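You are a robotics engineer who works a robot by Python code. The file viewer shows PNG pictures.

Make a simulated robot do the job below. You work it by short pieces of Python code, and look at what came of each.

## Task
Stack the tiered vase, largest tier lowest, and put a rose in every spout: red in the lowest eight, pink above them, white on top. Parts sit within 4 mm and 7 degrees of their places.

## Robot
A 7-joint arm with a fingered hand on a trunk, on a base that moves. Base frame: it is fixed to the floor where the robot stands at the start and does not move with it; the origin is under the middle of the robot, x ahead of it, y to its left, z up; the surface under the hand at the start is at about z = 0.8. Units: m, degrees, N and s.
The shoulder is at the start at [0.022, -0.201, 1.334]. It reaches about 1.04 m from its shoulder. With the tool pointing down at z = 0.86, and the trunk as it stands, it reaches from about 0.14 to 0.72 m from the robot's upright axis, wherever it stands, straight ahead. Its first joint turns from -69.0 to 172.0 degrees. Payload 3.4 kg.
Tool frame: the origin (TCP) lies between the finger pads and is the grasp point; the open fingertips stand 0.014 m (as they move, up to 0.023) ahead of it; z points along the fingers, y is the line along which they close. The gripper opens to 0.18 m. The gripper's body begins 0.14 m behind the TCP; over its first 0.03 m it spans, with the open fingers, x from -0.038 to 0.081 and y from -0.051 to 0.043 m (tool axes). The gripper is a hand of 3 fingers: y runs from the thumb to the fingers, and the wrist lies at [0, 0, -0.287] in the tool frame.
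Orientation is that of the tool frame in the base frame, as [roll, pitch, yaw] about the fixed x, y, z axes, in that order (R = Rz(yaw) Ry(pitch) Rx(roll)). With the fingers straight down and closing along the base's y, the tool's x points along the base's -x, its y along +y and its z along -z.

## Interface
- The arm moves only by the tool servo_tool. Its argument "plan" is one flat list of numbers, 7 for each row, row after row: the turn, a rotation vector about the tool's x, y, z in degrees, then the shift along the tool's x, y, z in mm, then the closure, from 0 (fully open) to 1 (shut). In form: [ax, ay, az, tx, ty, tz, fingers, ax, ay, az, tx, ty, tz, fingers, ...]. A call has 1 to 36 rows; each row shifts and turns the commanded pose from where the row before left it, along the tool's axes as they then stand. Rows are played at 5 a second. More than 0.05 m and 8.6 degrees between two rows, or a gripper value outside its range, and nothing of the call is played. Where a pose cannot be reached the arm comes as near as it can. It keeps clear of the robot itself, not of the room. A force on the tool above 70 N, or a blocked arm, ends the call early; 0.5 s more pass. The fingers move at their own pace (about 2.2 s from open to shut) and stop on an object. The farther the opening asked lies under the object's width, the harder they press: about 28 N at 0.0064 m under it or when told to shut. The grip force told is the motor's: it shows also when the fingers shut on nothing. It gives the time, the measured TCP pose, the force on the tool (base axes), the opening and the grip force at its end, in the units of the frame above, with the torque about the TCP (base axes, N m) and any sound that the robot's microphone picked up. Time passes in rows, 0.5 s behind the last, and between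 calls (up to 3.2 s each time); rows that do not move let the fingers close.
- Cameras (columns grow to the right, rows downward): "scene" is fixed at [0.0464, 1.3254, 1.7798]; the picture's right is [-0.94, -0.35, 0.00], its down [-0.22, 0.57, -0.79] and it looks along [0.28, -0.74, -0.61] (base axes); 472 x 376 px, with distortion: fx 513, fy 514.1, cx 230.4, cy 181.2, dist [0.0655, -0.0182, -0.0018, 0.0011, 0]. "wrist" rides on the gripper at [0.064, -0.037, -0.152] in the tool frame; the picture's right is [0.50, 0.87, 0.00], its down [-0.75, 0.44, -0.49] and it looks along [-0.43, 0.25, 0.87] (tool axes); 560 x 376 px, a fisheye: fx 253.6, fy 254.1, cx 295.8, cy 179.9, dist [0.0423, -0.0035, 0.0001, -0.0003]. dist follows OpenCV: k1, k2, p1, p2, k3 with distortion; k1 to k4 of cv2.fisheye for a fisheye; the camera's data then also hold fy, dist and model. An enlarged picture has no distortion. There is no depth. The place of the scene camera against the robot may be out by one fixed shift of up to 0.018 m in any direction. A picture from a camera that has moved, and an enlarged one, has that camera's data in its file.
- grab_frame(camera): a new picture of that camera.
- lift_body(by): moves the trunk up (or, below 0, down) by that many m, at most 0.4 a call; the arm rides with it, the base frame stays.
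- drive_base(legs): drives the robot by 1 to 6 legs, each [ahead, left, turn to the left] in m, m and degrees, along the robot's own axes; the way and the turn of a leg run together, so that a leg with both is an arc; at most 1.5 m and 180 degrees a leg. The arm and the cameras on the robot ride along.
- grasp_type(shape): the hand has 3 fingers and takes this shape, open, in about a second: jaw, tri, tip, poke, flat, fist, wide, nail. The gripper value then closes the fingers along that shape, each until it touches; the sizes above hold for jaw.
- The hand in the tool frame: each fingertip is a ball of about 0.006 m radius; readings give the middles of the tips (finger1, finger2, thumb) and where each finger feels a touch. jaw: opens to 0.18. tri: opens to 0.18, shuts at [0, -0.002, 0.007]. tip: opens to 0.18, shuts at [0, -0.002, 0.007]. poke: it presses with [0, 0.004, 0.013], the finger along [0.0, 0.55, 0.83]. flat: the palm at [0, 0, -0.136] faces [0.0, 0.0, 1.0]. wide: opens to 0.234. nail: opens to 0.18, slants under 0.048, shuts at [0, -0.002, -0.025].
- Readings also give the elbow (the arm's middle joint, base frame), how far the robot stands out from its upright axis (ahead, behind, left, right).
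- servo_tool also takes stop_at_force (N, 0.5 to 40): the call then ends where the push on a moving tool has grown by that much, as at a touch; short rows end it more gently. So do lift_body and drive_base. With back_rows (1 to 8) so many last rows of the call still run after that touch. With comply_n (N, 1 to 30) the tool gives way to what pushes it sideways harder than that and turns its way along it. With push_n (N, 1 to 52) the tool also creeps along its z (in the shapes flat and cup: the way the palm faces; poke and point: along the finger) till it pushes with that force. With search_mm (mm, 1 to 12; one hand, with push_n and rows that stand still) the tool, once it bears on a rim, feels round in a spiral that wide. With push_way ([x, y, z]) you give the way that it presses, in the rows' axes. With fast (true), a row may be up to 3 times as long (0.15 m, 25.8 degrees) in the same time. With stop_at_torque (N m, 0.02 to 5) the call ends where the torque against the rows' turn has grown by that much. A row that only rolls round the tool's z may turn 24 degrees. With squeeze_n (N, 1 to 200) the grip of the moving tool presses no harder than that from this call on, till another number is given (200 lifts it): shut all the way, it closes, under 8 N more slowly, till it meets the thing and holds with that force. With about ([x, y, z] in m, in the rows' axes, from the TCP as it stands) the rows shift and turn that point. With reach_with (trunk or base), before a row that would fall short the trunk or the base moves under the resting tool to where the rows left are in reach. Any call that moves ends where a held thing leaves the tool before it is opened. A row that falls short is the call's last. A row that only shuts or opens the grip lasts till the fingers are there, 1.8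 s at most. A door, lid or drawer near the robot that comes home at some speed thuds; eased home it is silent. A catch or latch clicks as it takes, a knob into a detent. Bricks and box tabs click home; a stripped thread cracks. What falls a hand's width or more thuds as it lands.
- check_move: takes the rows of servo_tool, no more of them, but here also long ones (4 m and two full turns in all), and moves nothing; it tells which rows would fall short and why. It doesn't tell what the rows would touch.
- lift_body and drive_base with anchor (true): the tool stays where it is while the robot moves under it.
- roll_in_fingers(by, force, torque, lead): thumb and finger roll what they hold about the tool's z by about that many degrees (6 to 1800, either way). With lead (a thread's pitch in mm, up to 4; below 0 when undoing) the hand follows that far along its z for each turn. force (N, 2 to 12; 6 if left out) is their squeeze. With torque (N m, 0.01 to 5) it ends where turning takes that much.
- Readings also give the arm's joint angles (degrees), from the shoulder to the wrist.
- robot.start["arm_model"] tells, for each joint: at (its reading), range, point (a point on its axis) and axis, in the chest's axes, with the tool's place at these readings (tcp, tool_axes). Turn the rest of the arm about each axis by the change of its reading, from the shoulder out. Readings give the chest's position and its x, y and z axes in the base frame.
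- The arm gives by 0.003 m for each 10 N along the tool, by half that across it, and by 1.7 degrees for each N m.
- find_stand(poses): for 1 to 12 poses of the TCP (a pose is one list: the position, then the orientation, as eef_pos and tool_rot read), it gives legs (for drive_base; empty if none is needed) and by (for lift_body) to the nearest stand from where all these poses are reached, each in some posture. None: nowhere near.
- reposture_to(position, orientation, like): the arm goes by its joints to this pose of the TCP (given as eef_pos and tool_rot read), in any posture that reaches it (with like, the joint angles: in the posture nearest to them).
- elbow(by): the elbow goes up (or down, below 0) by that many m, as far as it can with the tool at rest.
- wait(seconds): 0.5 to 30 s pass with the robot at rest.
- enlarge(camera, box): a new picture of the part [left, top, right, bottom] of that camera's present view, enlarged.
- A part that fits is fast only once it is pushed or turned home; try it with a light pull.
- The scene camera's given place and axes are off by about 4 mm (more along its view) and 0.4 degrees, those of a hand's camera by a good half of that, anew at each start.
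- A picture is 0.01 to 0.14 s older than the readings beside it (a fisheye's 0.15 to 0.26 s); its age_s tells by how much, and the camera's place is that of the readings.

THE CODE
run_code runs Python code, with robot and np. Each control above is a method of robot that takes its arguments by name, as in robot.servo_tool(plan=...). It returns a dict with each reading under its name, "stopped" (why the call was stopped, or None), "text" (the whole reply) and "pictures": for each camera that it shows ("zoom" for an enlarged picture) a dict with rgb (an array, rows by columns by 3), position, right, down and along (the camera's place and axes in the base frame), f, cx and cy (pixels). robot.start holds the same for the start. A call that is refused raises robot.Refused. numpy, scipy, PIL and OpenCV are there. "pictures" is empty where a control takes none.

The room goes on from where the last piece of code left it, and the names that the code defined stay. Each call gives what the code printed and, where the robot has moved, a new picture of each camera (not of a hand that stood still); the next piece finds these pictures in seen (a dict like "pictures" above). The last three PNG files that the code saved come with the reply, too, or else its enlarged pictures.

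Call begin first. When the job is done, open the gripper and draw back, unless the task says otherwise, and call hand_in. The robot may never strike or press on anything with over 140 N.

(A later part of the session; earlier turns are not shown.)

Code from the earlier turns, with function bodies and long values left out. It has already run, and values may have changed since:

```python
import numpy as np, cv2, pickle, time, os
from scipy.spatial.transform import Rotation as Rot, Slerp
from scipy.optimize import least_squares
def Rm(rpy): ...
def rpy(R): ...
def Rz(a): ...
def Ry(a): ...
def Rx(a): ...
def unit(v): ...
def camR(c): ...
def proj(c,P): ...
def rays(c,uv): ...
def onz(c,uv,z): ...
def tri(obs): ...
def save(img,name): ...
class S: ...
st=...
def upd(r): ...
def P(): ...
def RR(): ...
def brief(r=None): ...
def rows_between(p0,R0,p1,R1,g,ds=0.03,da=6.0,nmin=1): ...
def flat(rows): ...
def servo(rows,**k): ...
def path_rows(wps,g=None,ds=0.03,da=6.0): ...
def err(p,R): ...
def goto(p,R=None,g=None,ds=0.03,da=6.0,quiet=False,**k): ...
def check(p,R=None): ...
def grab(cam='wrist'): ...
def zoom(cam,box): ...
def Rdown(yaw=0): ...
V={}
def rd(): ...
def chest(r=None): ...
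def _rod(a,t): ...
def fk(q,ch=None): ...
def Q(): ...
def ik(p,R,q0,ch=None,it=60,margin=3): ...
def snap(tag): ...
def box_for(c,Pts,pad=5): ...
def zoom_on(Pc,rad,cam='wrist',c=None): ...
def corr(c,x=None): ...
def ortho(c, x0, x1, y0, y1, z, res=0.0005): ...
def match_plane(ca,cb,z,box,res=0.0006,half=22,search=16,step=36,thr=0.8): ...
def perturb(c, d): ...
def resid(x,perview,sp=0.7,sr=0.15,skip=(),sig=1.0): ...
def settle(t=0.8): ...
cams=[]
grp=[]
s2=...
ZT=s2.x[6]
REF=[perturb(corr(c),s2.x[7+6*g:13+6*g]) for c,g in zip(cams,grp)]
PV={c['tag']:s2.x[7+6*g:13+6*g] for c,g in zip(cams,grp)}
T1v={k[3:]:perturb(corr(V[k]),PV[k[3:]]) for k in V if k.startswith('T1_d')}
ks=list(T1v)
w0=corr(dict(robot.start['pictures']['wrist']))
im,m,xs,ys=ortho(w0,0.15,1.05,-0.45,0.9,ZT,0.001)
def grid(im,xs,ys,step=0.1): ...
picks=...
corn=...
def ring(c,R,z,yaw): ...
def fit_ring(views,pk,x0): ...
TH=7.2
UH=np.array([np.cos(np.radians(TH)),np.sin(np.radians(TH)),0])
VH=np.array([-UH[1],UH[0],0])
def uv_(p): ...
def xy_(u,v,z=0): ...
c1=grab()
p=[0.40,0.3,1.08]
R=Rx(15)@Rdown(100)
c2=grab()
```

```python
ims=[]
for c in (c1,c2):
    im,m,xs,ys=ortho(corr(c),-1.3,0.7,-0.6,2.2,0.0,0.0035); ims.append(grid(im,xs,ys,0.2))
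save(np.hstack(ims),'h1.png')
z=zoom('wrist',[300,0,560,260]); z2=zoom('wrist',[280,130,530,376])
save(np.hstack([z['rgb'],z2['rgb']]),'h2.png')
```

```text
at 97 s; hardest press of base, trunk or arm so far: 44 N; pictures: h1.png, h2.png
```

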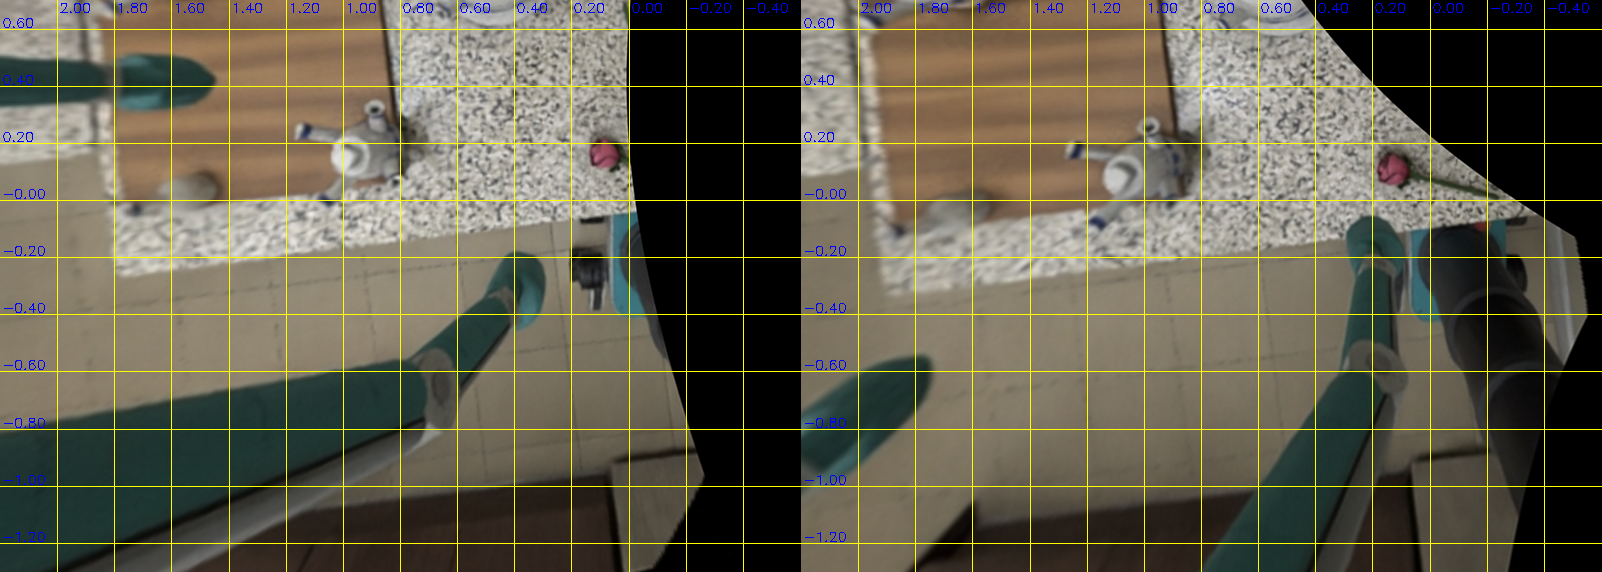

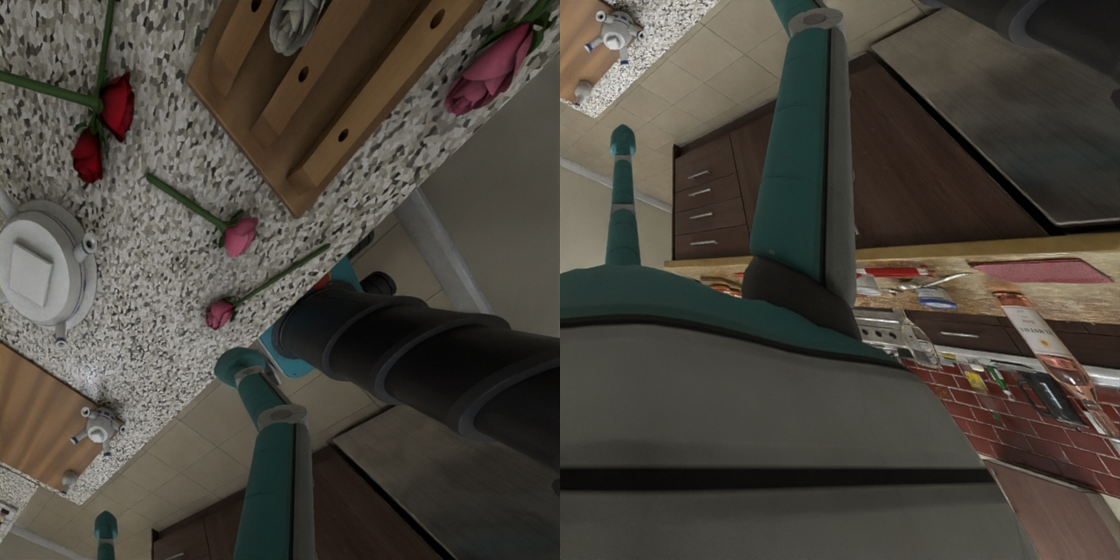

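```python
def base(): return np.array(st.r['robot x, y, heading'])
def drive_to(u,v,hd,anchor=False,quiet=False):
    # hd: heading in the base frame; straight leg or pure turn is best
    b=base(); tgt=xy_(u,v)[:2]; d=Rz(-b[2])[:2,:2]@(tgt-b[:2]); turn=(hd-b[2]+180)%360-180
    legs=[]
    if np.linalg.norm(d)>0.004: legs.append([float(d[0]),float(d[1]),0.0])
    if abs(turn)>0.4: legs.append([0.0,0.0,float(turn)])
    if not legs: return st.r
    r=upd(robot.drive_base(legs=legs,anchor=anchor) if anchor else robot.drive_base(legs=legs))
    if not quiet: brief(); print('   base',base(),uv_(base()),'elbow uv',uv_(st.r['elbow']),st.r['elbow'][2])
    return r
goto([0.42,0.27,1.08],Rdown(60))
r=drive_to(-0.13,0.1,base()[2],anchor=True); print(r['text'])
```

```text
t 99.0 pos [0.4199, 0.2716, 1.0804] rot [-180.0, 0.1, -120.1] F [-0.2, 0.2, -0.4] w 0.1788 gf 0.1 q [98.4, -11.0, -88.8, 90.5, 97.5, -89.6, -48.4] stop None
   err mm [ 0.1 -1.6 -0.4] deg [-0.09  0.05  0.1 ]
t 103.1 pos [0.421, 0.2737, 1.0816] rot [180.0, 0.0, -120.0] F [0.8, -0.6, -0.6] w 0.1788 gf 0.1 q [97.4, -3.7, -89.6, 76.7, 96.4, -91.5, -69.5] stop None
   base [-0.142   0.0836  0.1   ] [-0.1304  0.1007] elbow uv [ 0.2501 -0.0912] 1.3574
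clock: 103.1
eef_pos: [0.421, 0.2737, 1.0816]
tool_rot: [180.0, 0.0, -120.0]
contact_force: [0.8, -0.6, -0.6]
moment: [0.0, 0.0, 0.0]
gripper_width: 0.1788
gripper_force: 0.1
shape: jaw
fingertips: [[0.084, 0.0477, 0.0073], [-0.0826, 0.0486, 0.0066], [-0.0005, -0.0962, 0.0071]]
joint angles: [97.4, -3.7, -89.6, 76.7, 96.4, -91.5, -69.5]
elbow: [0.2596, -0.0591, 1.3574]
trunk travel left (down, up): [-0.417, 0.125]
robot x, y, heading: [-0.142, 0.0836, 0.1]
stands out: [0.656, 0.278, 0.292, 0.265]
chest position: [-0.1322, 0.0826, 1.3104]
chest axes: [[0.9999, 0.0007, -0.0137], [-0.0006, 1.0, 0.0009], [0.0137, -0.0009, 0.9999]]
hardest press of base, trunk or arm so far: 44 N
at 103 s; hardest press of base, trunk or arm so far: 44 N; pictures: scene, wrist
```

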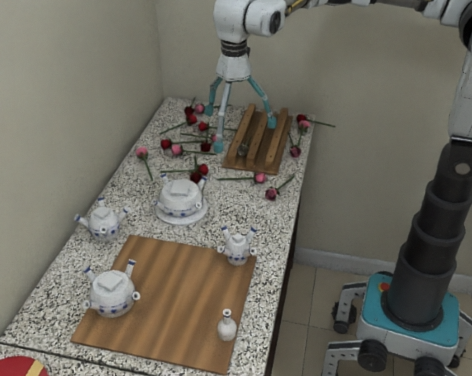

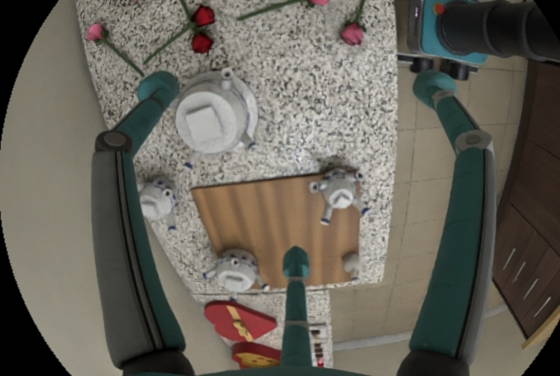

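```python
r=drive_to(-0.13,0.1,50,anchor=True)
if not r['stopped'] and uv_(r['elbow'])[1]>-0.2:
    r=drive_to(-0.13,0.1,97.2,anchor=True)
print(r['text'])
```

```text
t 110.9 pos [0.418, 0.2842, 1.0812] rot [-180.0, 0.0, -118.7] F [-0.1, 0.3, 0.5] w 0.1788 gf 0.2 q [98.6, 64.0, -90.9, 118.4, 95.7, -94.1, -45.7] stop None
   base [-0.1437  0.0861 50.8   ] [-0.1318  0.1034] elbow uv [ 0.3966 -0.1329] 1.3445
t 117.8 pos [0.416, 0.2883, 1.0811] rot [179.9, -0.1, -118.1] F [-0.6, 0.1, 0.0] w 0.1788 gf 0.1 q [93.7, 135.0, -79.4, 138.0, 97.8, -100.2, -50.8] stop None
   base [-0.1433  0.0844 97.9   ] [-0.1316  0.1017] elbow uv [ 0.3682 -0.121 ] 1.303
clock: 117.8
eef_pos: [0.416, 0.2883, 1.0811]
tool_rot: [179.9, -0.1, -118.1]
contact_force: [-0.6, 0.1, 0.0]
moment: [0.0, 0.0, -0.02]
gripper_width: 0.1788
gripper_force: 0.1
shape: jaw
fingertips: [[0.084, 0.0477, 0.0073], [-0.0826, 0.0486, 0.0066], [-0.0005, -0.0962, 0.0071]]
joint angles: [93.7, 135.0, -79.4, 138.0, 97.8, -100.2, -50.8]
elbow: [0.3805, -0.0739, 1.303]
trunk travel left (down, up): [-0.418, 0.125]
robot x, y, heading: [-0.1433, 0.0844, 97.9]
stands out: [0.287, 0.303, 0.266, 0.668]
chest position: [-0.1336, 0.0864, 1.3111]
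chest axes: [[-0.137, 0.9905, -0.0096], [-0.9906, -0.1369, 0.0059], [0.0045, 0.0103, 0.9999]]
hardest press of base, trunk or arm so far: 44 N
at 118 s; hardest press of base, trunk or arm so far: 44 N; pictures: scene, wrist
```

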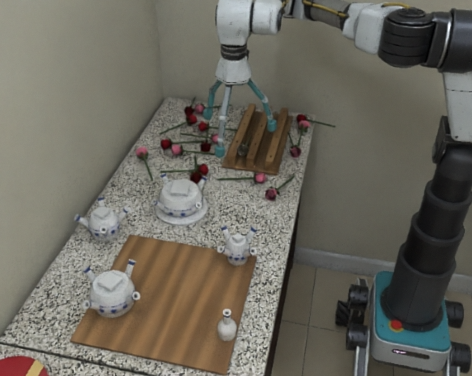

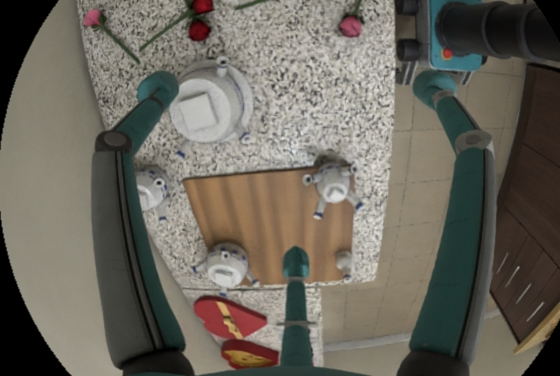

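```python
r=drive_to(-0.05,0.1,base()[2]); settle()
def localize(c,refs=None,box=None,verbose=True,sp=1.5,sr=0.2,search=16):
    refs=REF if refs is None else refs
    c=corr(c); h,w=c['rgb'].shape[:2]
    if box is None:
        g=onz(c,[(x,y) for x in np.linspace(0,w,5) for y in np.linspace(0,h,5)],ZT)
        ok=(rays(c,[(x,y) for x in np.linspace(0,w,5) for y in np.linspace(0,h,5)])[:,2]<-0.2); g=g[ok]
        box=(max(0.2,g[:,0].min()),min(0.9,g[:,0].max()),max(-0.35,g[:,1].min()),min(0.85,g[:,1].max()))
    W=[];U=[]
    for rf in refs:
        m=match_plane(rf,c,ZT,box,step=40,search=search)
        if len(m)>=3:
            med=np.median(m[:,4:],0); m=m[np.linalg.norm(m[:,4:]-med,axis=1)<0.003]
            if len(m): W.append(onz(rf,m[:,:2],ZT)); U.append(m[:,2:4])
    if not W or sum(map(len,W))<8:
        if verbose: print('localize: too few'); 
        return c,np.zeros(6)
    W=np.vstack(W);U=np.vstack(U); wgt=min(1,np.sqrt(60/len(W)))
    f=lambda d: np.r_[((proj(perturb(c,d),W)-U)*500/c['f']/0.3*wgt).ravel(),d/np.array([sp]*3+[sr]*3)]
    s=least_squares(f,np.zeros(6),loss='soft_l1')
    if verbose: print('localize n',len(W),'d',s.x.round(2),'res px %.2f'%(np.median(np.abs(s.fun[:-6]))*0.3/wgt))
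    return perturb(c,s.x),s.x
def wide(): return zoom('wrist',[166,15,426,275])
t0=time.time(); c,d=localize(wide()); print(time.time()-t0)
```

```text
t 119.8 pos [0.4953, 0.2956, 1.0801] rot [-179.9, -0.1, -118.1] F [-0.2, -0.5, 0.5] w 0.1788 gf 0.1 q [93.7, 135.6, -77.5, 141.1, 98.9, -101.2, -48.0] stop None
   base [-0.0613  0.0916 97.9   ] [-0.0493  0.0986] elbow uv [ 0.4456 -0.1233] 1.3029
localize n 137 d [18.18  1.94 -8.61 -0.    0.91 -0.07] res px 0.06
12.36522126197815
at 121 s; hardest press of base, trunk or arm so far: 44 N; pictures: scene, wrist, 172_zoom.png
```

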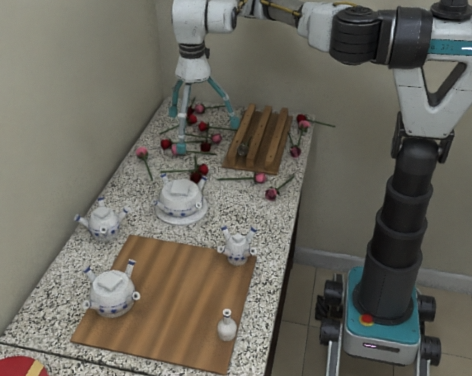

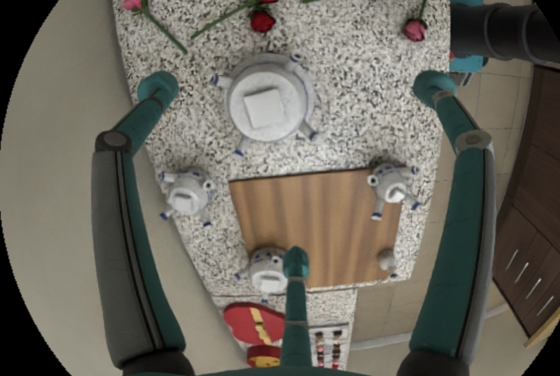

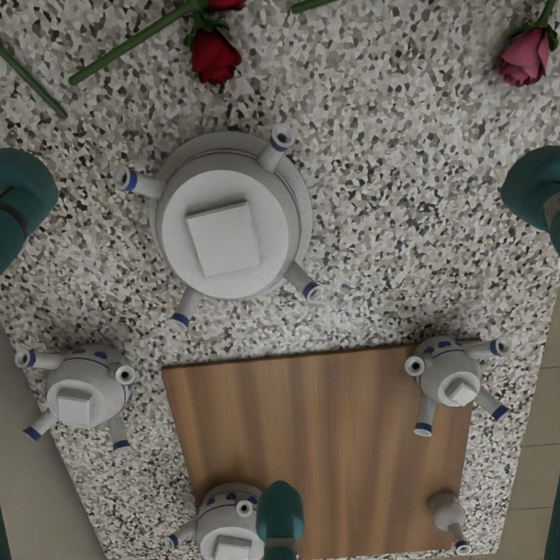

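```python
for i in range(3):
    settle(1.5); brief(); print(st.r['chest position'],st.r['chest axes'][2])
    c,d=localize(wide(),refs=[REF[0],REF[5],REF[6]],search=30)
```

```text
t 122.2 pos [0.5147, 0.2976, 1.0724] rot [179.5, -0.5, -118.0] F [-0.2, 0.0, -0.3] w 0.1788 gf 0.1 q [93.6, 135.2, -80.1, 137.2, 97.3, -99.9, -51.6] stop None
[-0.0375, 0.0983, 1.3113] [0.014, 0.0118, 0.9998]
localize n 50 d [-20.47  -3.66  11.75   0.03  -0.86   0.12] res px 0.09
t 123.7 pos [0.4903, 0.2938, 1.0823] rot [-179.6, 0.1, -118.1] F [-0.1, -0.8, -0.8] w 0.1788 gf 0.0 q [93.6, 135.2, -80.1, 137.1, 97.2, -99.9, -51.8] stop None
[-0.0658, 0.0926, 1.3109] [-0.0043, 0.0094, 0.9999]
localize n 291 d [-9.73 -2.09  3.56  0.13 -0.5   0.16] res px 0.04
t 125.2 pos [0.4869, 0.2937, 1.0838] rot [-179.6, 0.2, -117.9] F [-0.1, 0.4, -0.7] w 0.1788 gf 0.0 q [93.6, 135.5, -79.1, 138.8, 97.8, -100.4, -50.4] stop None
[-0.0622, 0.0957, 1.3127] [0.0006, 0.0098, 1.0]
localize n 266 d [ 9.57  0.23 -5.02 -0.05  0.37 -0.01] res px 0.04
at 125 s; hardest press of base, trunk or arm so far: 44 N; pictures: scene, wrist, 175_zoom.png, 177_zoom.png, 179_zoom.png
```

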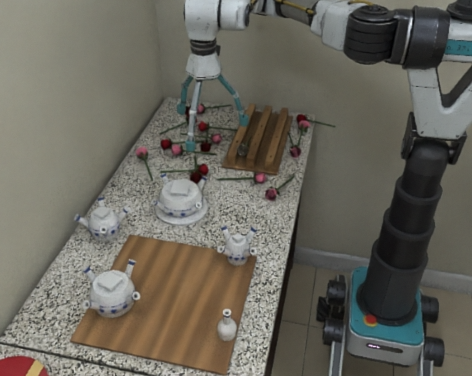

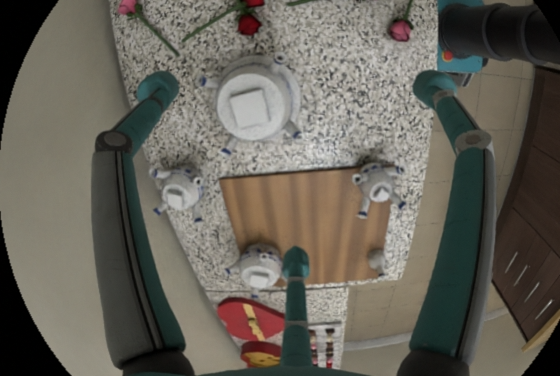

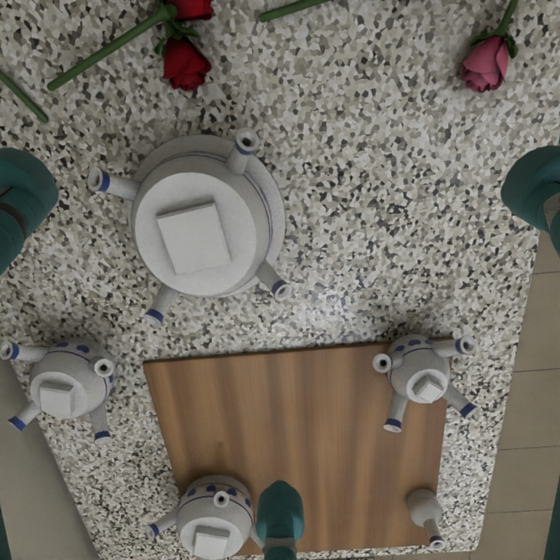

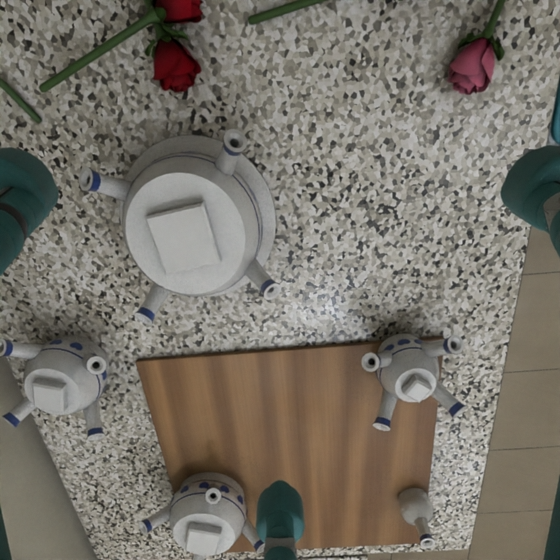

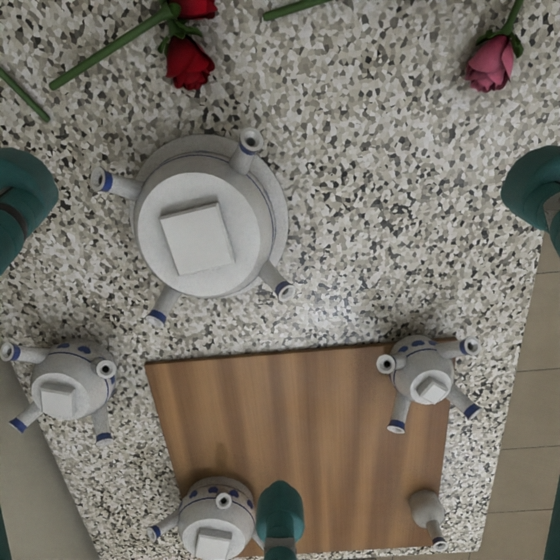

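```python
L=[]
for i in range(40):
    r=settle(0.5); L.append([r['clock']]+r['eef_pos']+r['chest position']+list(r['robot x, y, heading'])+r['joint angles'][1:4])
L=np.array(L); print(L)
```

```text
[[125.7      0.5014   0.2966   1.0759  -0.0475   0.0963   1.3105  -0.0611   0.0937  98.     135.4    -79.5    138.2   ]
 [126.2      0.491    0.2936   1.0828  -0.0603   0.0948   1.3121  -0.0629   0.0903  97.9    135.4    -79.6    138.    ]
 [126.7      0.4963   0.2951   1.0786  -0.0515   0.0962   1.3119  -0.0605   0.0918  97.8    135.4    -79.2    138.6   ]
 [127.2      0.4958   0.2952   1.0794  -0.0568   0.0957   1.3111  -0.0607   0.0918  97.8    135.3    -79.6    138.    ]
 [127.7      0.4944   0.2943   1.0803  -0.0546   0.096    1.3109  -0.061    0.0918  97.8    135.4    -79.3    138.5   ]
 [128.2      0.4958   0.2948   1.0795  -0.0546   0.096    1.3109  -0.0607   0.0918  97.8    135.4    -79.5    138.2   ]
 [128.7      0.4956   0.2948   1.0796  -0.0545   0.096    1.3109  -0.0607   0.0918  97.8    135.4    -79.4    138.3   ]
 [129.2      0.4955   0.2948   1.0796  -0.0545   0.096    1.3109  -0.0608   0.0918  97.8    135.4    -79.4    138.3   ]
 [129.7      0.4954   0.2947   1.0796  -0.0545   0.096    1.3109  -0.0608   0.0918  97.8    135.4    -79.4    138.3   ]
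 [130.2      0.4954   0.2947   1.0796  -0.0545   0.096    1.3109  -0.0608   0.0918  97.8    135.4    -79.4    138.3   ]
 [130.8      0.4955   0.2947   1.0796  -0.0546   0.096    1.3109  -0.0608   0.0918  97.8    135.4    -79.4    138.3   ]
 [131.3      0.4955   0.2947   1.0796  -0.0546   0.096    1.3109  -0.0608   0.0918  97.8    135.4    -79.4    138.3   ]
 [131.8      0.4955   0.2947   1.0796  -0.0545   0.096    1.3109  -0.0608   0.0918  97.8    135.4    -79.4    138.3   ]
 [132.3      0.4955   0.2947   1.0796  -0.0545   0.096    1.3109  -0.0608   0.0918  97.8    135.4    -79.4    138.3   ]
 [132.8      0.4955   0.2947   1.0796  -0.0545   0.096    1.3109  -0.0608   0.0918  97.8    135.4    -79.4    138.3   ]
 [133.3      0.4955   0.2947   1.0796  -0.0545   0.096    1.3109  -0.0608   0.0918  97.8    135.4    -79.4    138.3   ]
 [133.8      0.4955   0.2947   1.0796  -0.0545   0.096    1.3109  -0.0608   0.0918  97.8    135.4    -79.4    138.3   ]
 [134.3      0.4955   0.2947   1.0796  -0.0545   0.096    1.3109  -0.0608   0.0918  97.8    135.4    -79.4    138.3   ]
 [134.8      0.4955   0.2947   1.0796  -0.0545   0.096    1.3109  -0.0608   0.0918  97.8    135.4    -79.4    138.3   ]
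 [135.3      0.4955   0.2947   1.0796  -0.0545   0.096    1.3109  -0.0608   0.0918  97.8    135.4    -79.4    138.3   ]
 [135.9      0.4955   0.2947   1.0796  -0.0545   0.096    1.3109  -0.0608   0.0918  97.8    135.4    -79.4    138.3   ]
 [136.4      0.4955   0.2947   1.0796  -0.0545   0.096    1.3109  -0.0608   0.0918  97.8    135.4    -79.4    138.3   ]
 [136.9      0.4955   0.2947   1.0796  -0.0545   0.096    1.3109  -0.0608   0.0918  97.8    135.4    -79.4    138.3   ]
 [137.4      0.4955   0.2947   1.0796  -0.0545   0.096    1.3109  -0.0608   0.0918  97.8    135.4    -79.4    138.3   ]
 [137.9      0.4955   0.2947   1.0796  -0.0545   0.096    1.3109  -0.0608   0.0918  97.8    135.4    -79.4    138.3   ]
 [138.4      0.4955   0.2947   1.0796  -0.0545   0.096    1.3109  -0.0608   0.0918  97.8    135.4    -79.4    138.3   ]
 [138.9      0.4955   0.2947   1.0796  -0.0545   0.096    1.3109  -0.0608   0.0918  97.8    135.4    -79.4    138.3   ]
 [139.4      0.4955   0.2947   1.0796  -0.0545   0.096    1.3109  -0.0608   0.0918  97.8    135.4    -79.4    138.3   ]
 [139.9      0.4955   0.2947   1.0796  -0.0545   0.096    1.3109  -0.0608   0.0918  97.8    135.4    -79.4    138.3   ]
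 [140.4      0.4955   0.2947   1.0796  -0.0545   0.096    1.3109  -0.0608   0.0918  97.8    135.4    -79.4    138.3   ]
 [141.       0.4955   0.2947   1.0796  -0.0545   0.096    1.3109  -0.0608   0.0918  97.8    135.4    -79.4    138.3   ]
 [141.5      0.4955   0.2947   1.0796  -0.0545   0.096    1.3109  -0.0608   0.0918  97.8    135.4    -79.4    138.3   ]
 [142.       0.4955   0.2947   1.0796  -0.0545   0.096    1.3109  -0.0608   0.0918  97.8    135.4    -79.4    138.3   ]
 [142.5      0.4955   0.2947   1.0796  -0.0545   0.096    1.3109  -0.0608   0.0918  97.8    135.4    -79.4    138.3   ]
 [143.       0.4955   0.2947   1.0796  -0.0545   0.096    1.3109  -0.0608   0.0918  97.8    135.4    -79.4    138.3   ]
 [143.5      0.4955   0.2947   1.0796  -0.0545   0.096    1.3109  -0.0608   0.0918  97.8    135.4    -79.4    138.3   ]
 [144.       0.4955   0.2947   1.0796  -0.0545   0.096    1.3109  -0.0608   0.0918  97.8    135.4    -79.4    138.3   ]
 [144.5      0.4955   0.2947   1.0796  -0.0545   0.096    1.3109  -0.0608   0.0918  97.8    135.4    -79.4    138.3   ]
 [145.       0.4955   0.2947   1.0796  -0.0545   0.096    1.3109  -0.0608   0.0918  97.8    135.4    -79.4    138.3   ]
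 [145.6      0.4955   0.2947   1.0796  -0.0545   0.096    1.3109  -0.0608   0.0918  97.8    135.4    -79.4    138.3   ]]
at 146 s; hardest press of base, trunk or arm so far: 44 N; pictures: scene, wrist
```

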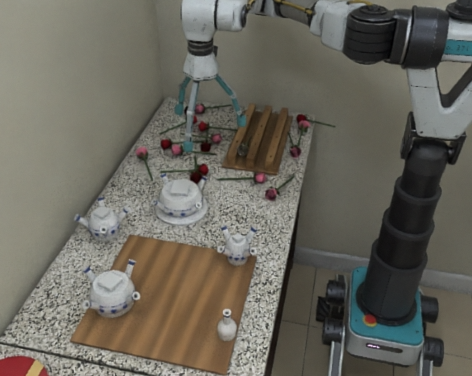

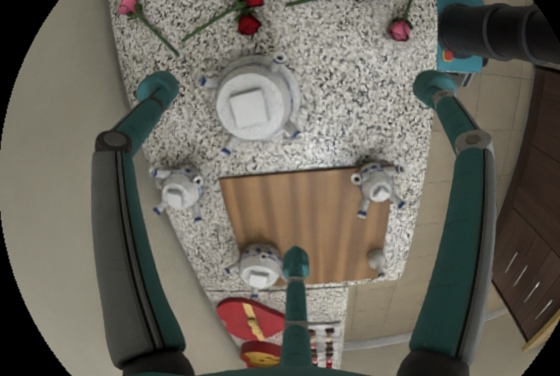

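```python
lib5=r'''
def still(maxt=15,tol=0.00025,first=0.7):
    settle(first); t=0
    while t<maxt:
        a=P(); Ra=RR(); settle(0.5); t+=0.5
        if np.abs(P()-a).max()<=tol and np.abs(RR()-Ra).max()<0.003: break
    return st.r
def smooth_rows(wps,g,v=0.022,w=6.0,nmin=2,p0=None,R0=None):
    # one eased motion through the waypoints; v, w: top step a row
    ps=[P() if p0 is None else np.array(p0)]+[np.array(p,float) for p,R in wps]; Rs=[RR() if R0 is None else R0]+[R for p,R in wps]
    T=[0]
    for i in range(len(wps)):
        T.append(T[-1]+max(1e-6,np.linalg.norm(ps[i+1]-ps[i])/v,np.degrees(Rot.from_matrix(Rs[i].T@Rs[i+1]).magnitude())/w))
    T=np.array(T); L=T[-1]
    n=nmin
    while True:
        k=np.arange(n); prof=np.minimum(1,np.minimum(k+1,n-k)/4.0)
        if prof.sum()>=L: break
        n+=1
    s=np.r_[0,np.cumsum(prof)]/prof.sum()*L; s=np.clip(s,0,L)
    sl=Slerp(T,Rot.from_matrix(np.array(Rs))); Rk=sl(s).as_matrix(); pk=np.stack([np.interp(s,T,np.array(ps)[:,a]) for a in range(3)],1)
    rows=[list(np.degrees(Rot.from_matrix(Rk[i].T@Rk[i+1]).as_rotvec()))+list(Rk[i].T@(pk[i+1]-pk[i])*1000)+[g] for i in range(n)]
    return rows,pk,Rk
def short(r): return 'out of reach' in r['text'] or 'short by' in r['text']
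def report(tag=''):
    r=st.r; e=uv_(r['elbow'])
    extra=[l for l in r['text'].split('\n') if l.split(':')[0] not in ('clock','eef_pos','tool_rot','contact_force','mean force','moment','gripper_width','gripper_force','shape','fingertips','joint angles','elbow',"joints allow a turn about the tool's z of",'trunk travel left (down, up)','robot x, y, heading','stands out','chest position','chest axes') and l!='hardest press of base, trunk or arm so far: 44 N']
    print(tag,'t',r['clock'],'p',r['eef_pos'],'rot',r['tool_rot'],'F',r.get('mean force',r['contact_force']),'w',r['gripper_width'],'gf',r['gripper_force'],'q',np.round(r['joint angles']).astype(int).tolist(),'elb uvz',[round(e[0],2),round(e[1],2),round(r['elbow'][2],2)],r['stopped'] or '',extra or '')
class Halt(Exception): pass
def move(wps,g=None,v=0.022,w=6.0,wait=True,fix=0,quiet=False,halt=True,**k):
    if isinstance(wps,tuple): wps=[wps]
    wps=[(np.array(p,float),RR() if R is None else R) for p,R in wps]
    g=st.g if g is None else g
    rows,pk,Rk=smooth_rows(wps,g,v,w)
    if len(rows)>36:
        # split at the middle of the path
        m=len(rows)//2; idx=list(range(2,m,2))+[m]
        move([(pk[i],Rk[i]) for i in idx],g,v,w,False,0,True,halt,**k)
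        return move([(pk[i],Rk[i]) for i in list(range(m+2,len(rows),2))+[len(rows)]],g,v,w,wait,fix,quiet,halt,**k)
    r=servo(rows,**k)
    if r['stopped'] or short(r):
        report('!!')
        if halt: raise Halt(str(r['stopped']))
        return r
    if wait: still()
    p,R=wps[-1]
    for i in range(fix):
        e=err(p,R)
        if np.linalg.norm(e[0])<0.9 and np.linalg.norm(e[1])<0.4: break
        servo(smooth_rows([(p,R)],g,0.01,3)[0],**k); still()
    if not quiet:
        e=err(p,R); report('err %s %s'%(e[0].round(1),e[1].round(1)))
    return st.r
def fingers(g,n=2,**k):
    r=servo([[0,0,0,0,0,0,g]]*n,**k); return r
def gfor(w): return float(np.clip(1-w/0.18,0,1))
'''
open('lib5.py','w').write(lib5); exec(lib5)
t0=time.time(); c,d=localize(wide(),refs=[REF[0],REF[5],REF[6]]); print(time.time()-t0)
TV={2:[],3:[],4:[],5:[]}
TC={2:np.array([0.56,0.69,0.86]),3:np.array([0.72,0.48,0.85]),4:np.array([0.345,0.45,0.86]),5:np.array([0.28,0.69,0.85])}
CAMT=np.array([0.064,-0.037,-0.152]); CAMA=unit([-0.43,0.25,0.87])
def view_pose(target,R,dist):
    # TCP such that the wrist camera looks at target from dist
    return np.array(target)-R@CAMA*dist-R@CAMT
for k in (2,3,4,5):
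    for yaw in (0,60,120,-60,-120):
        R=Rdown(yaw); p=view_pose(TC[k],R,0.33); q,ok=ik(p,R,Q()); print(k,yaw,p.round(3),uv_(p).round(2),ok,q.round(0))
```

```text
localize n 351 d [ 1.05 -0.02  0.29  0.02 -0.06 -0.01] res px 0.04
7.048619985580444
2 0 [0.482 0.645 0.994] [0.56 0.58] True [ 88.  82. -91.  92.  89. -86.  18.]
2 60 [0.56  0.6   0.994] [0.63 0.53] True [ 90.  88. -94.  88.  90. -86. -52.]
2 120 [0.638 0.645 0.994] [0.71 0.56] True [  90.   76.  -94.   59.   92.  -86. -129.]
2 -60 [0.482 0.735 0.994] [0.57 0.67] True [ 86.  66. -88.  69.  89. -88.  70.]
2 -120 [0.56  0.78  0.994] [0.65 0.7 ] False [ 113.   66. -144.   94.   63.  -56. -169.]
3 0 [0.642 0.435 0.984] [0.69 0.35] True [ 92. 110. -97.  99.  88. -85.  -4.]
3 60 [0.72  0.39  0.984] [0.76 0.3 ] True [ 95. 111. -98.  86.  88. -86. -77.]
3 120 [0.798 0.435 0.984] [0.85 0.33] True [  93.   94. -100.   53.   94.  -84. -153.]
3 -60 [0.642 0.525 0.984] [0.7  0.44] True [ 89.  97. -95.  86.  90. -84.  57.]
3 -120 [0.72  0.57  0.984] [0.79 0.48] True [ -63.  128.  -53.   46.   33.   66. -131.]
4 0 [0.267 0.405 0.994] [0.32 0.37] False [-16. 144. -18. 141. 122. -31.  35.]
4 60 [0.345 0.36  0.994] [0.39 0.31] False [ -6. 144. -39. 141. 125. -26. -45.]
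4 120 [0.423 0.405 0.994] [0.47 0.35] True [ 93. 116. -98. 138.  85. -88. -90.]
4 -60 [0.267 0.495 0.994] [0.33 0.46] True [ 75.  90. -80. 140.  85. -87. 118.]
4 -120 [0.345 0.54  0.994] [0.41 0.49] False [ 132.   82. -144.  137.   77.  -84. -169.]
5 0 [0.202 0.645 0.984] [0.28 0.61] True [ 84.  66. -88. 115.  86. -87.  57.]
5 60 [0.28  0.6   0.984] [0.35 0.56] True [ 88.  78. -94. 120.  86. -85. -10.]
5 120 [0.358 0.645 0.984] [0.44 0.6 ] True [ 89.  77. -95. 106.  88. -85. -84.]
5 -60 [0.202 0.735 0.984] [0.29 0.7 ] True [ 85.  55. -88.  95.  87. -88. 108.]
5 -120 [0.28  0.78  0.984] [0.38 0.74] False [ 120.   50. -144.  106.   84.  -57. -169.]
at 146 s; hardest press of base, trunk or arm so far: 44 N; pictures: 222_zoom.png
```

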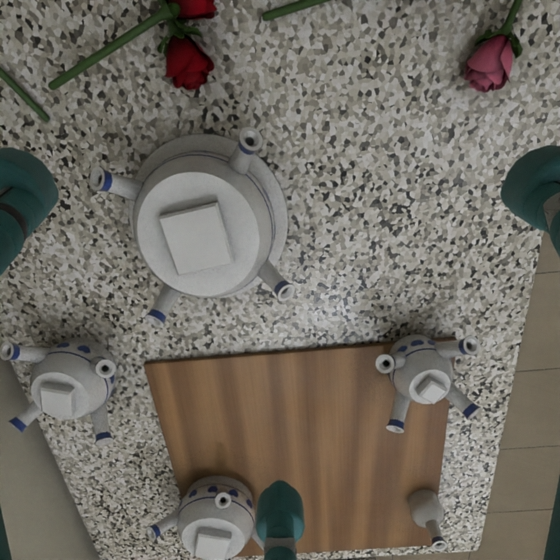

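```python
WV=[]
def look(k,R,dist=0.33,rad=0.1,dp=(0,0,0)):
    p=view_pose(TC[k],R,dist)+np.array(dp)
    assert uv_(p)[0]<0.722 and p[2]>0.965, (p,uv_(p))
    t=check(p,R)
    if 'every row' not in t: print('skip',k,t); return
    move((p,R),g=0.0)
    w=wide(); z=zoom_on(TC[k],rad); z['w']=len(WV); WV.append(w); TV[k].append(z)
look(3,Rdown(25),rad=0.09); look(3,Rdown(-15),rad=0.09); look(3,Rdown(-60),rad=0.09)
look(2,Rdown(-60)); look(2,Rdown(0)); look(2,Rdown(60)); look(2,Rdown(110))
save(np.hstack([c['rgb'] for c in TV[3]]),'h1.png')
save(np.vstack([np.hstack([c['rgb'] for c in TV[2][:2]]),np.hstack([c['rgb'] for c in TV[2][2:4]])]),'h2.png')
```

```text
err [ 1.7 -0.6 -0.6] [-0.   0.1  0.1] t 150.9 p [0.6671, 0.4067, 0.9851] rot [-180.0, 0.1, -155.1] F [-0.33, 0.11, 0.03] w 0.1788 gf 0.0 q [88, 114, -94, 98, 90, -84, -32] elb uvz [np.float64(0.52), np.float64(0.01), 1.31]  
err [-0.4 -0.4 -1. ] [ 0.3  0.1 -0.2] t 154.6 p [0.6337, 0.4567, 0.9855] rot [-179.7, 0.2, 165.2] F [-0.23, -0.26, -0.04] w 0.1788 gf 0.0 q [86, 108, -92, 99, 90, -84, 14] elb uvz [np.float64(0.53), np.float64(0.04), 1.32]  
err [-0.2 -0.1  0.3] [ 0.  -0.1  0.2] t 158.4 p [0.6422, 0.5246, 0.9842] rot [-179.9, 0.0, 119.8] F [-0.09, -0.2, -0.29] w 0.1788 gf 0.1 q [84, 98, -89, 87, 91, -84, 58] elb uvz [np.float64(0.54), np.float64(0.11), 1.31]  
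err [-0.1  1.3 -0.8] [-0.3  0.2  0.3] t 163.1 p [0.4821, 0.7332, 0.9953] rot [179.7, -0.2, 119.7] F [0.34, 0.16, 0.28] w 0.1788 gf 0.0 q [88, 68, -90, 73, 89, -87, 73] elb uvz [np.float64(0.5), np.float64(0.3), 1.3]  
err [ 0.3 -2.1  0.1] [-0.1 -0.2  0. ] t 167.7 p [0.4821, 0.6468, 0.9944] rot [179.9, -0.2, 180.0] F [-0.22, 0.0, -0.2] w 0.1788 gf 0.0 q [84, 82, -87, 93, 89, -87, 19] elb uvz [np.float64(0.53), np.float64(0.21), 1.31]  
err [-0.8  0.  -0.2] [ 0.  0. -0.] t 172.0 p [0.5613, 0.6001, 0.9947] rot [-180.0, 0.0, -120.0] F [-0.27, -0.1, 0.05] w 0.1788 gf 0.0 q [81, 89, -84, 90, 90, -86, -51] elb uvz [np.float64(0.53), np.float64(0.17), 1.31]  
err [0.5 0.6 0.3] [ 0.3  0.3 -0.3] t 176.3 p [0.6286, 0.632, 0.9942] rot [-179.8, -0.4, -69.7] F [0.38, 0.17, -0.02] w 0.1788 gf 0.1 q [81, 81, -83, 69, 89, -87, -115] elb uvz [np.float64(0.52), np.float64(0.22), 1.31]
at 176 s; hardest press of base, trunk or arm so far: 44 N; pictures: scene, wrist, h1.png, h2.png
```

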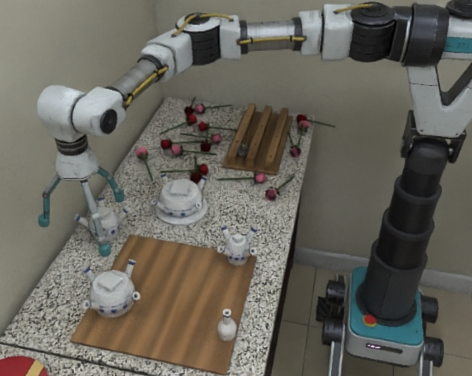

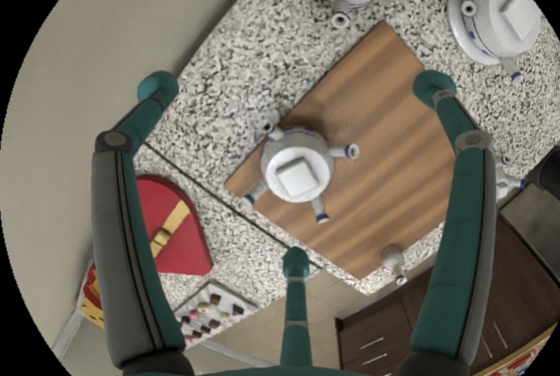

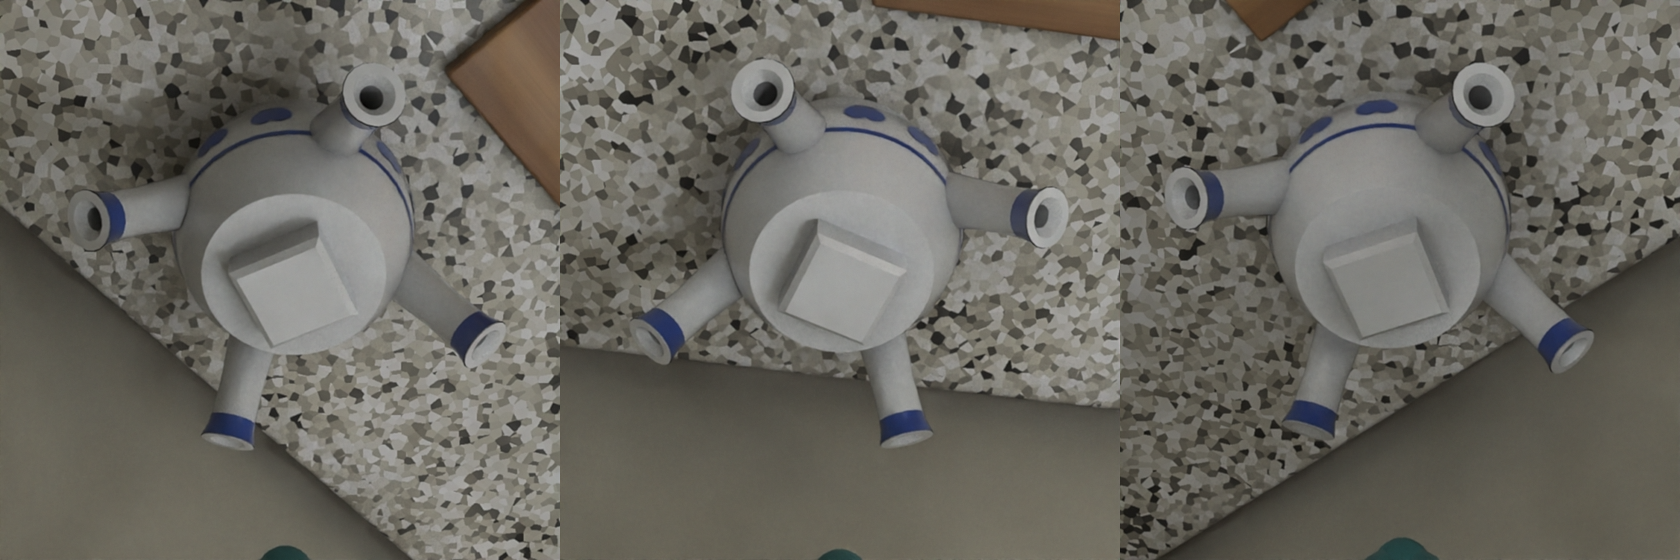

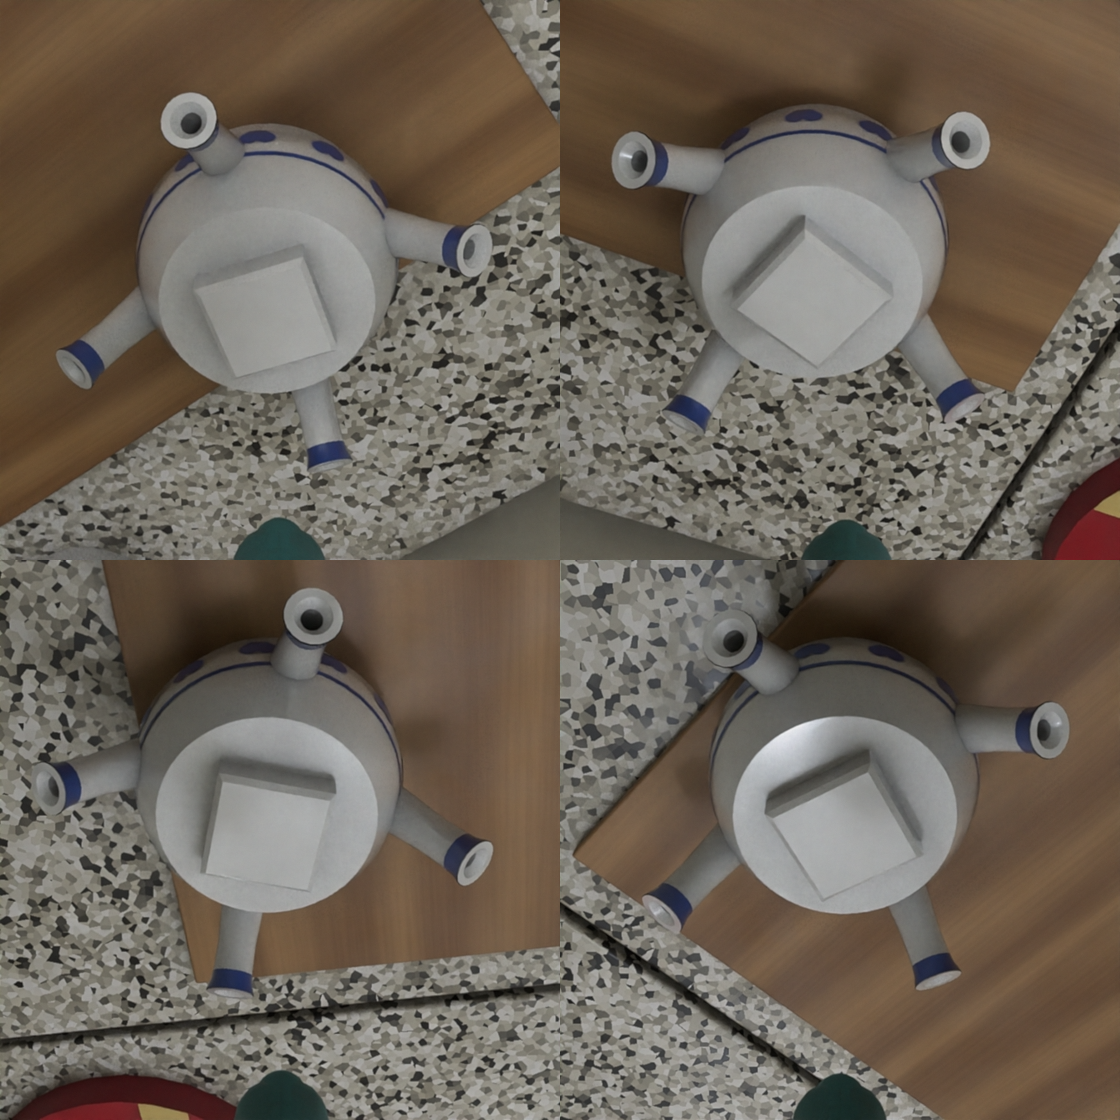

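```python
look(5,Rdown(140),rad=0.06); look(5,Rdown(70),rad=0.06); look(5,Rdown(0),rad=0.06)
look(4,Rdown(-60),rad=0.08)
move(([0.42,0.50,1.0],Rdown(60)))
look(4,Rdown(120),rad=0.08); look(4,Rdown(175),rad=0.08)
save(np.hstack([c['rgb'] for c in TV[5]]),'h1.png')
save(np.hstack([c['rgb'] for c in TV[4]]),'h2.png')
```

```text
err [-0.4 -2.6 -1.7] [ 0.  -0.4  0.2] t 181.7 p [0.369, 0.6774, 0.9862] rot [179.7, 0.3, -40.2] F [0.24, 0.13, -0.03] w 0.1788 gf 0.0 q [82, 75, -86, 100, 87, -86, -107] elb uvz [np.float64(0.51), np.float64(0.26), 1.3]  
err [-1.1  2.4  1.1] [-0.3  0.3 -0.3] t 186.2 p [0.2972, 0.5992, 0.9834] rot [-179.8, 0.4, -109.7] F [0.04, -0.03, -0.02] w 0.1788 gf 0.0 q [77, 80, -84, 121, 84, -85, -21] elb uvz [np.float64(0.52), np.float64(0.22), 1.31]  
err [ 0.  -0.1 -0.4] [ 0.3 -0.2  0.1] t 190.8 p [0.2024, 0.6448, 0.9849] rot [-179.7, -0.2, 179.9] F [0.37, -0.1, 0.31] w 0.1788 gf 0.0 q [76, 66, -82, 116, 83, -89, 58] elb uvz [np.float64(0.48), np.float64(0.31), 1.29]  
err [1.1 0.  1.3] [-0.1  0.1  0. ] t 195.2 p [0.2659, 0.4945, 0.9932] rot [179.9, 0.0, 120.0] F [0.09, 0.15, 0.06] w 0.1788 gf 0.1 q [70, 90, -79, 141, 82, -84, 119] elb uvz [np.float64(0.54), np.float64(0.16), 1.32]  
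err [-0.5  1.1 -0.6] [-0.1 -0.3  0.1] t 201.7 p [0.4205, 0.4989, 1.0006] rot [179.7, -0.1, -120.1] F [-0.04, -0.35, -0.17] w 0.1788 gf 0.0 q [74, 102, -81, 126, 88, -82, -27] elb uvz [np.float64(0.53), np.float64(0.08), 1.35]  
err [ 0.2 -0.3  1.1] [-0.3 -0.1  0.3] t 206.3 p [0.4228, 0.4058, 0.9934] rot [-179.9, 0.3, -60.3] F [0.16, -0.22, 0.1] w 0.1788 gf 0.0 q [75, 116, -89, 139, 84, -76, -88] elb uvz [np.float64(0.51), np.float64(-0.0), 1.37]  
err [ 2.8 -0.4 -0.9] [ 0.3  0.4 -0.3] t 210.5 p [0.4235, 0.4888, 0.9954] rot [179.7, -0.4, -4.7] F [-0.27, -0.17, -0.29] w 0.1788 gf 0.0 q [72, 103, -82, 127, 87, -80, -143] elb uvz [np.float64(0.54), np.float64(0.07), 1.35]
at 211 s; hardest press of base, trunk or arm so far: 44 N; pictures: scene, wrist, h1.png, h2.png
```

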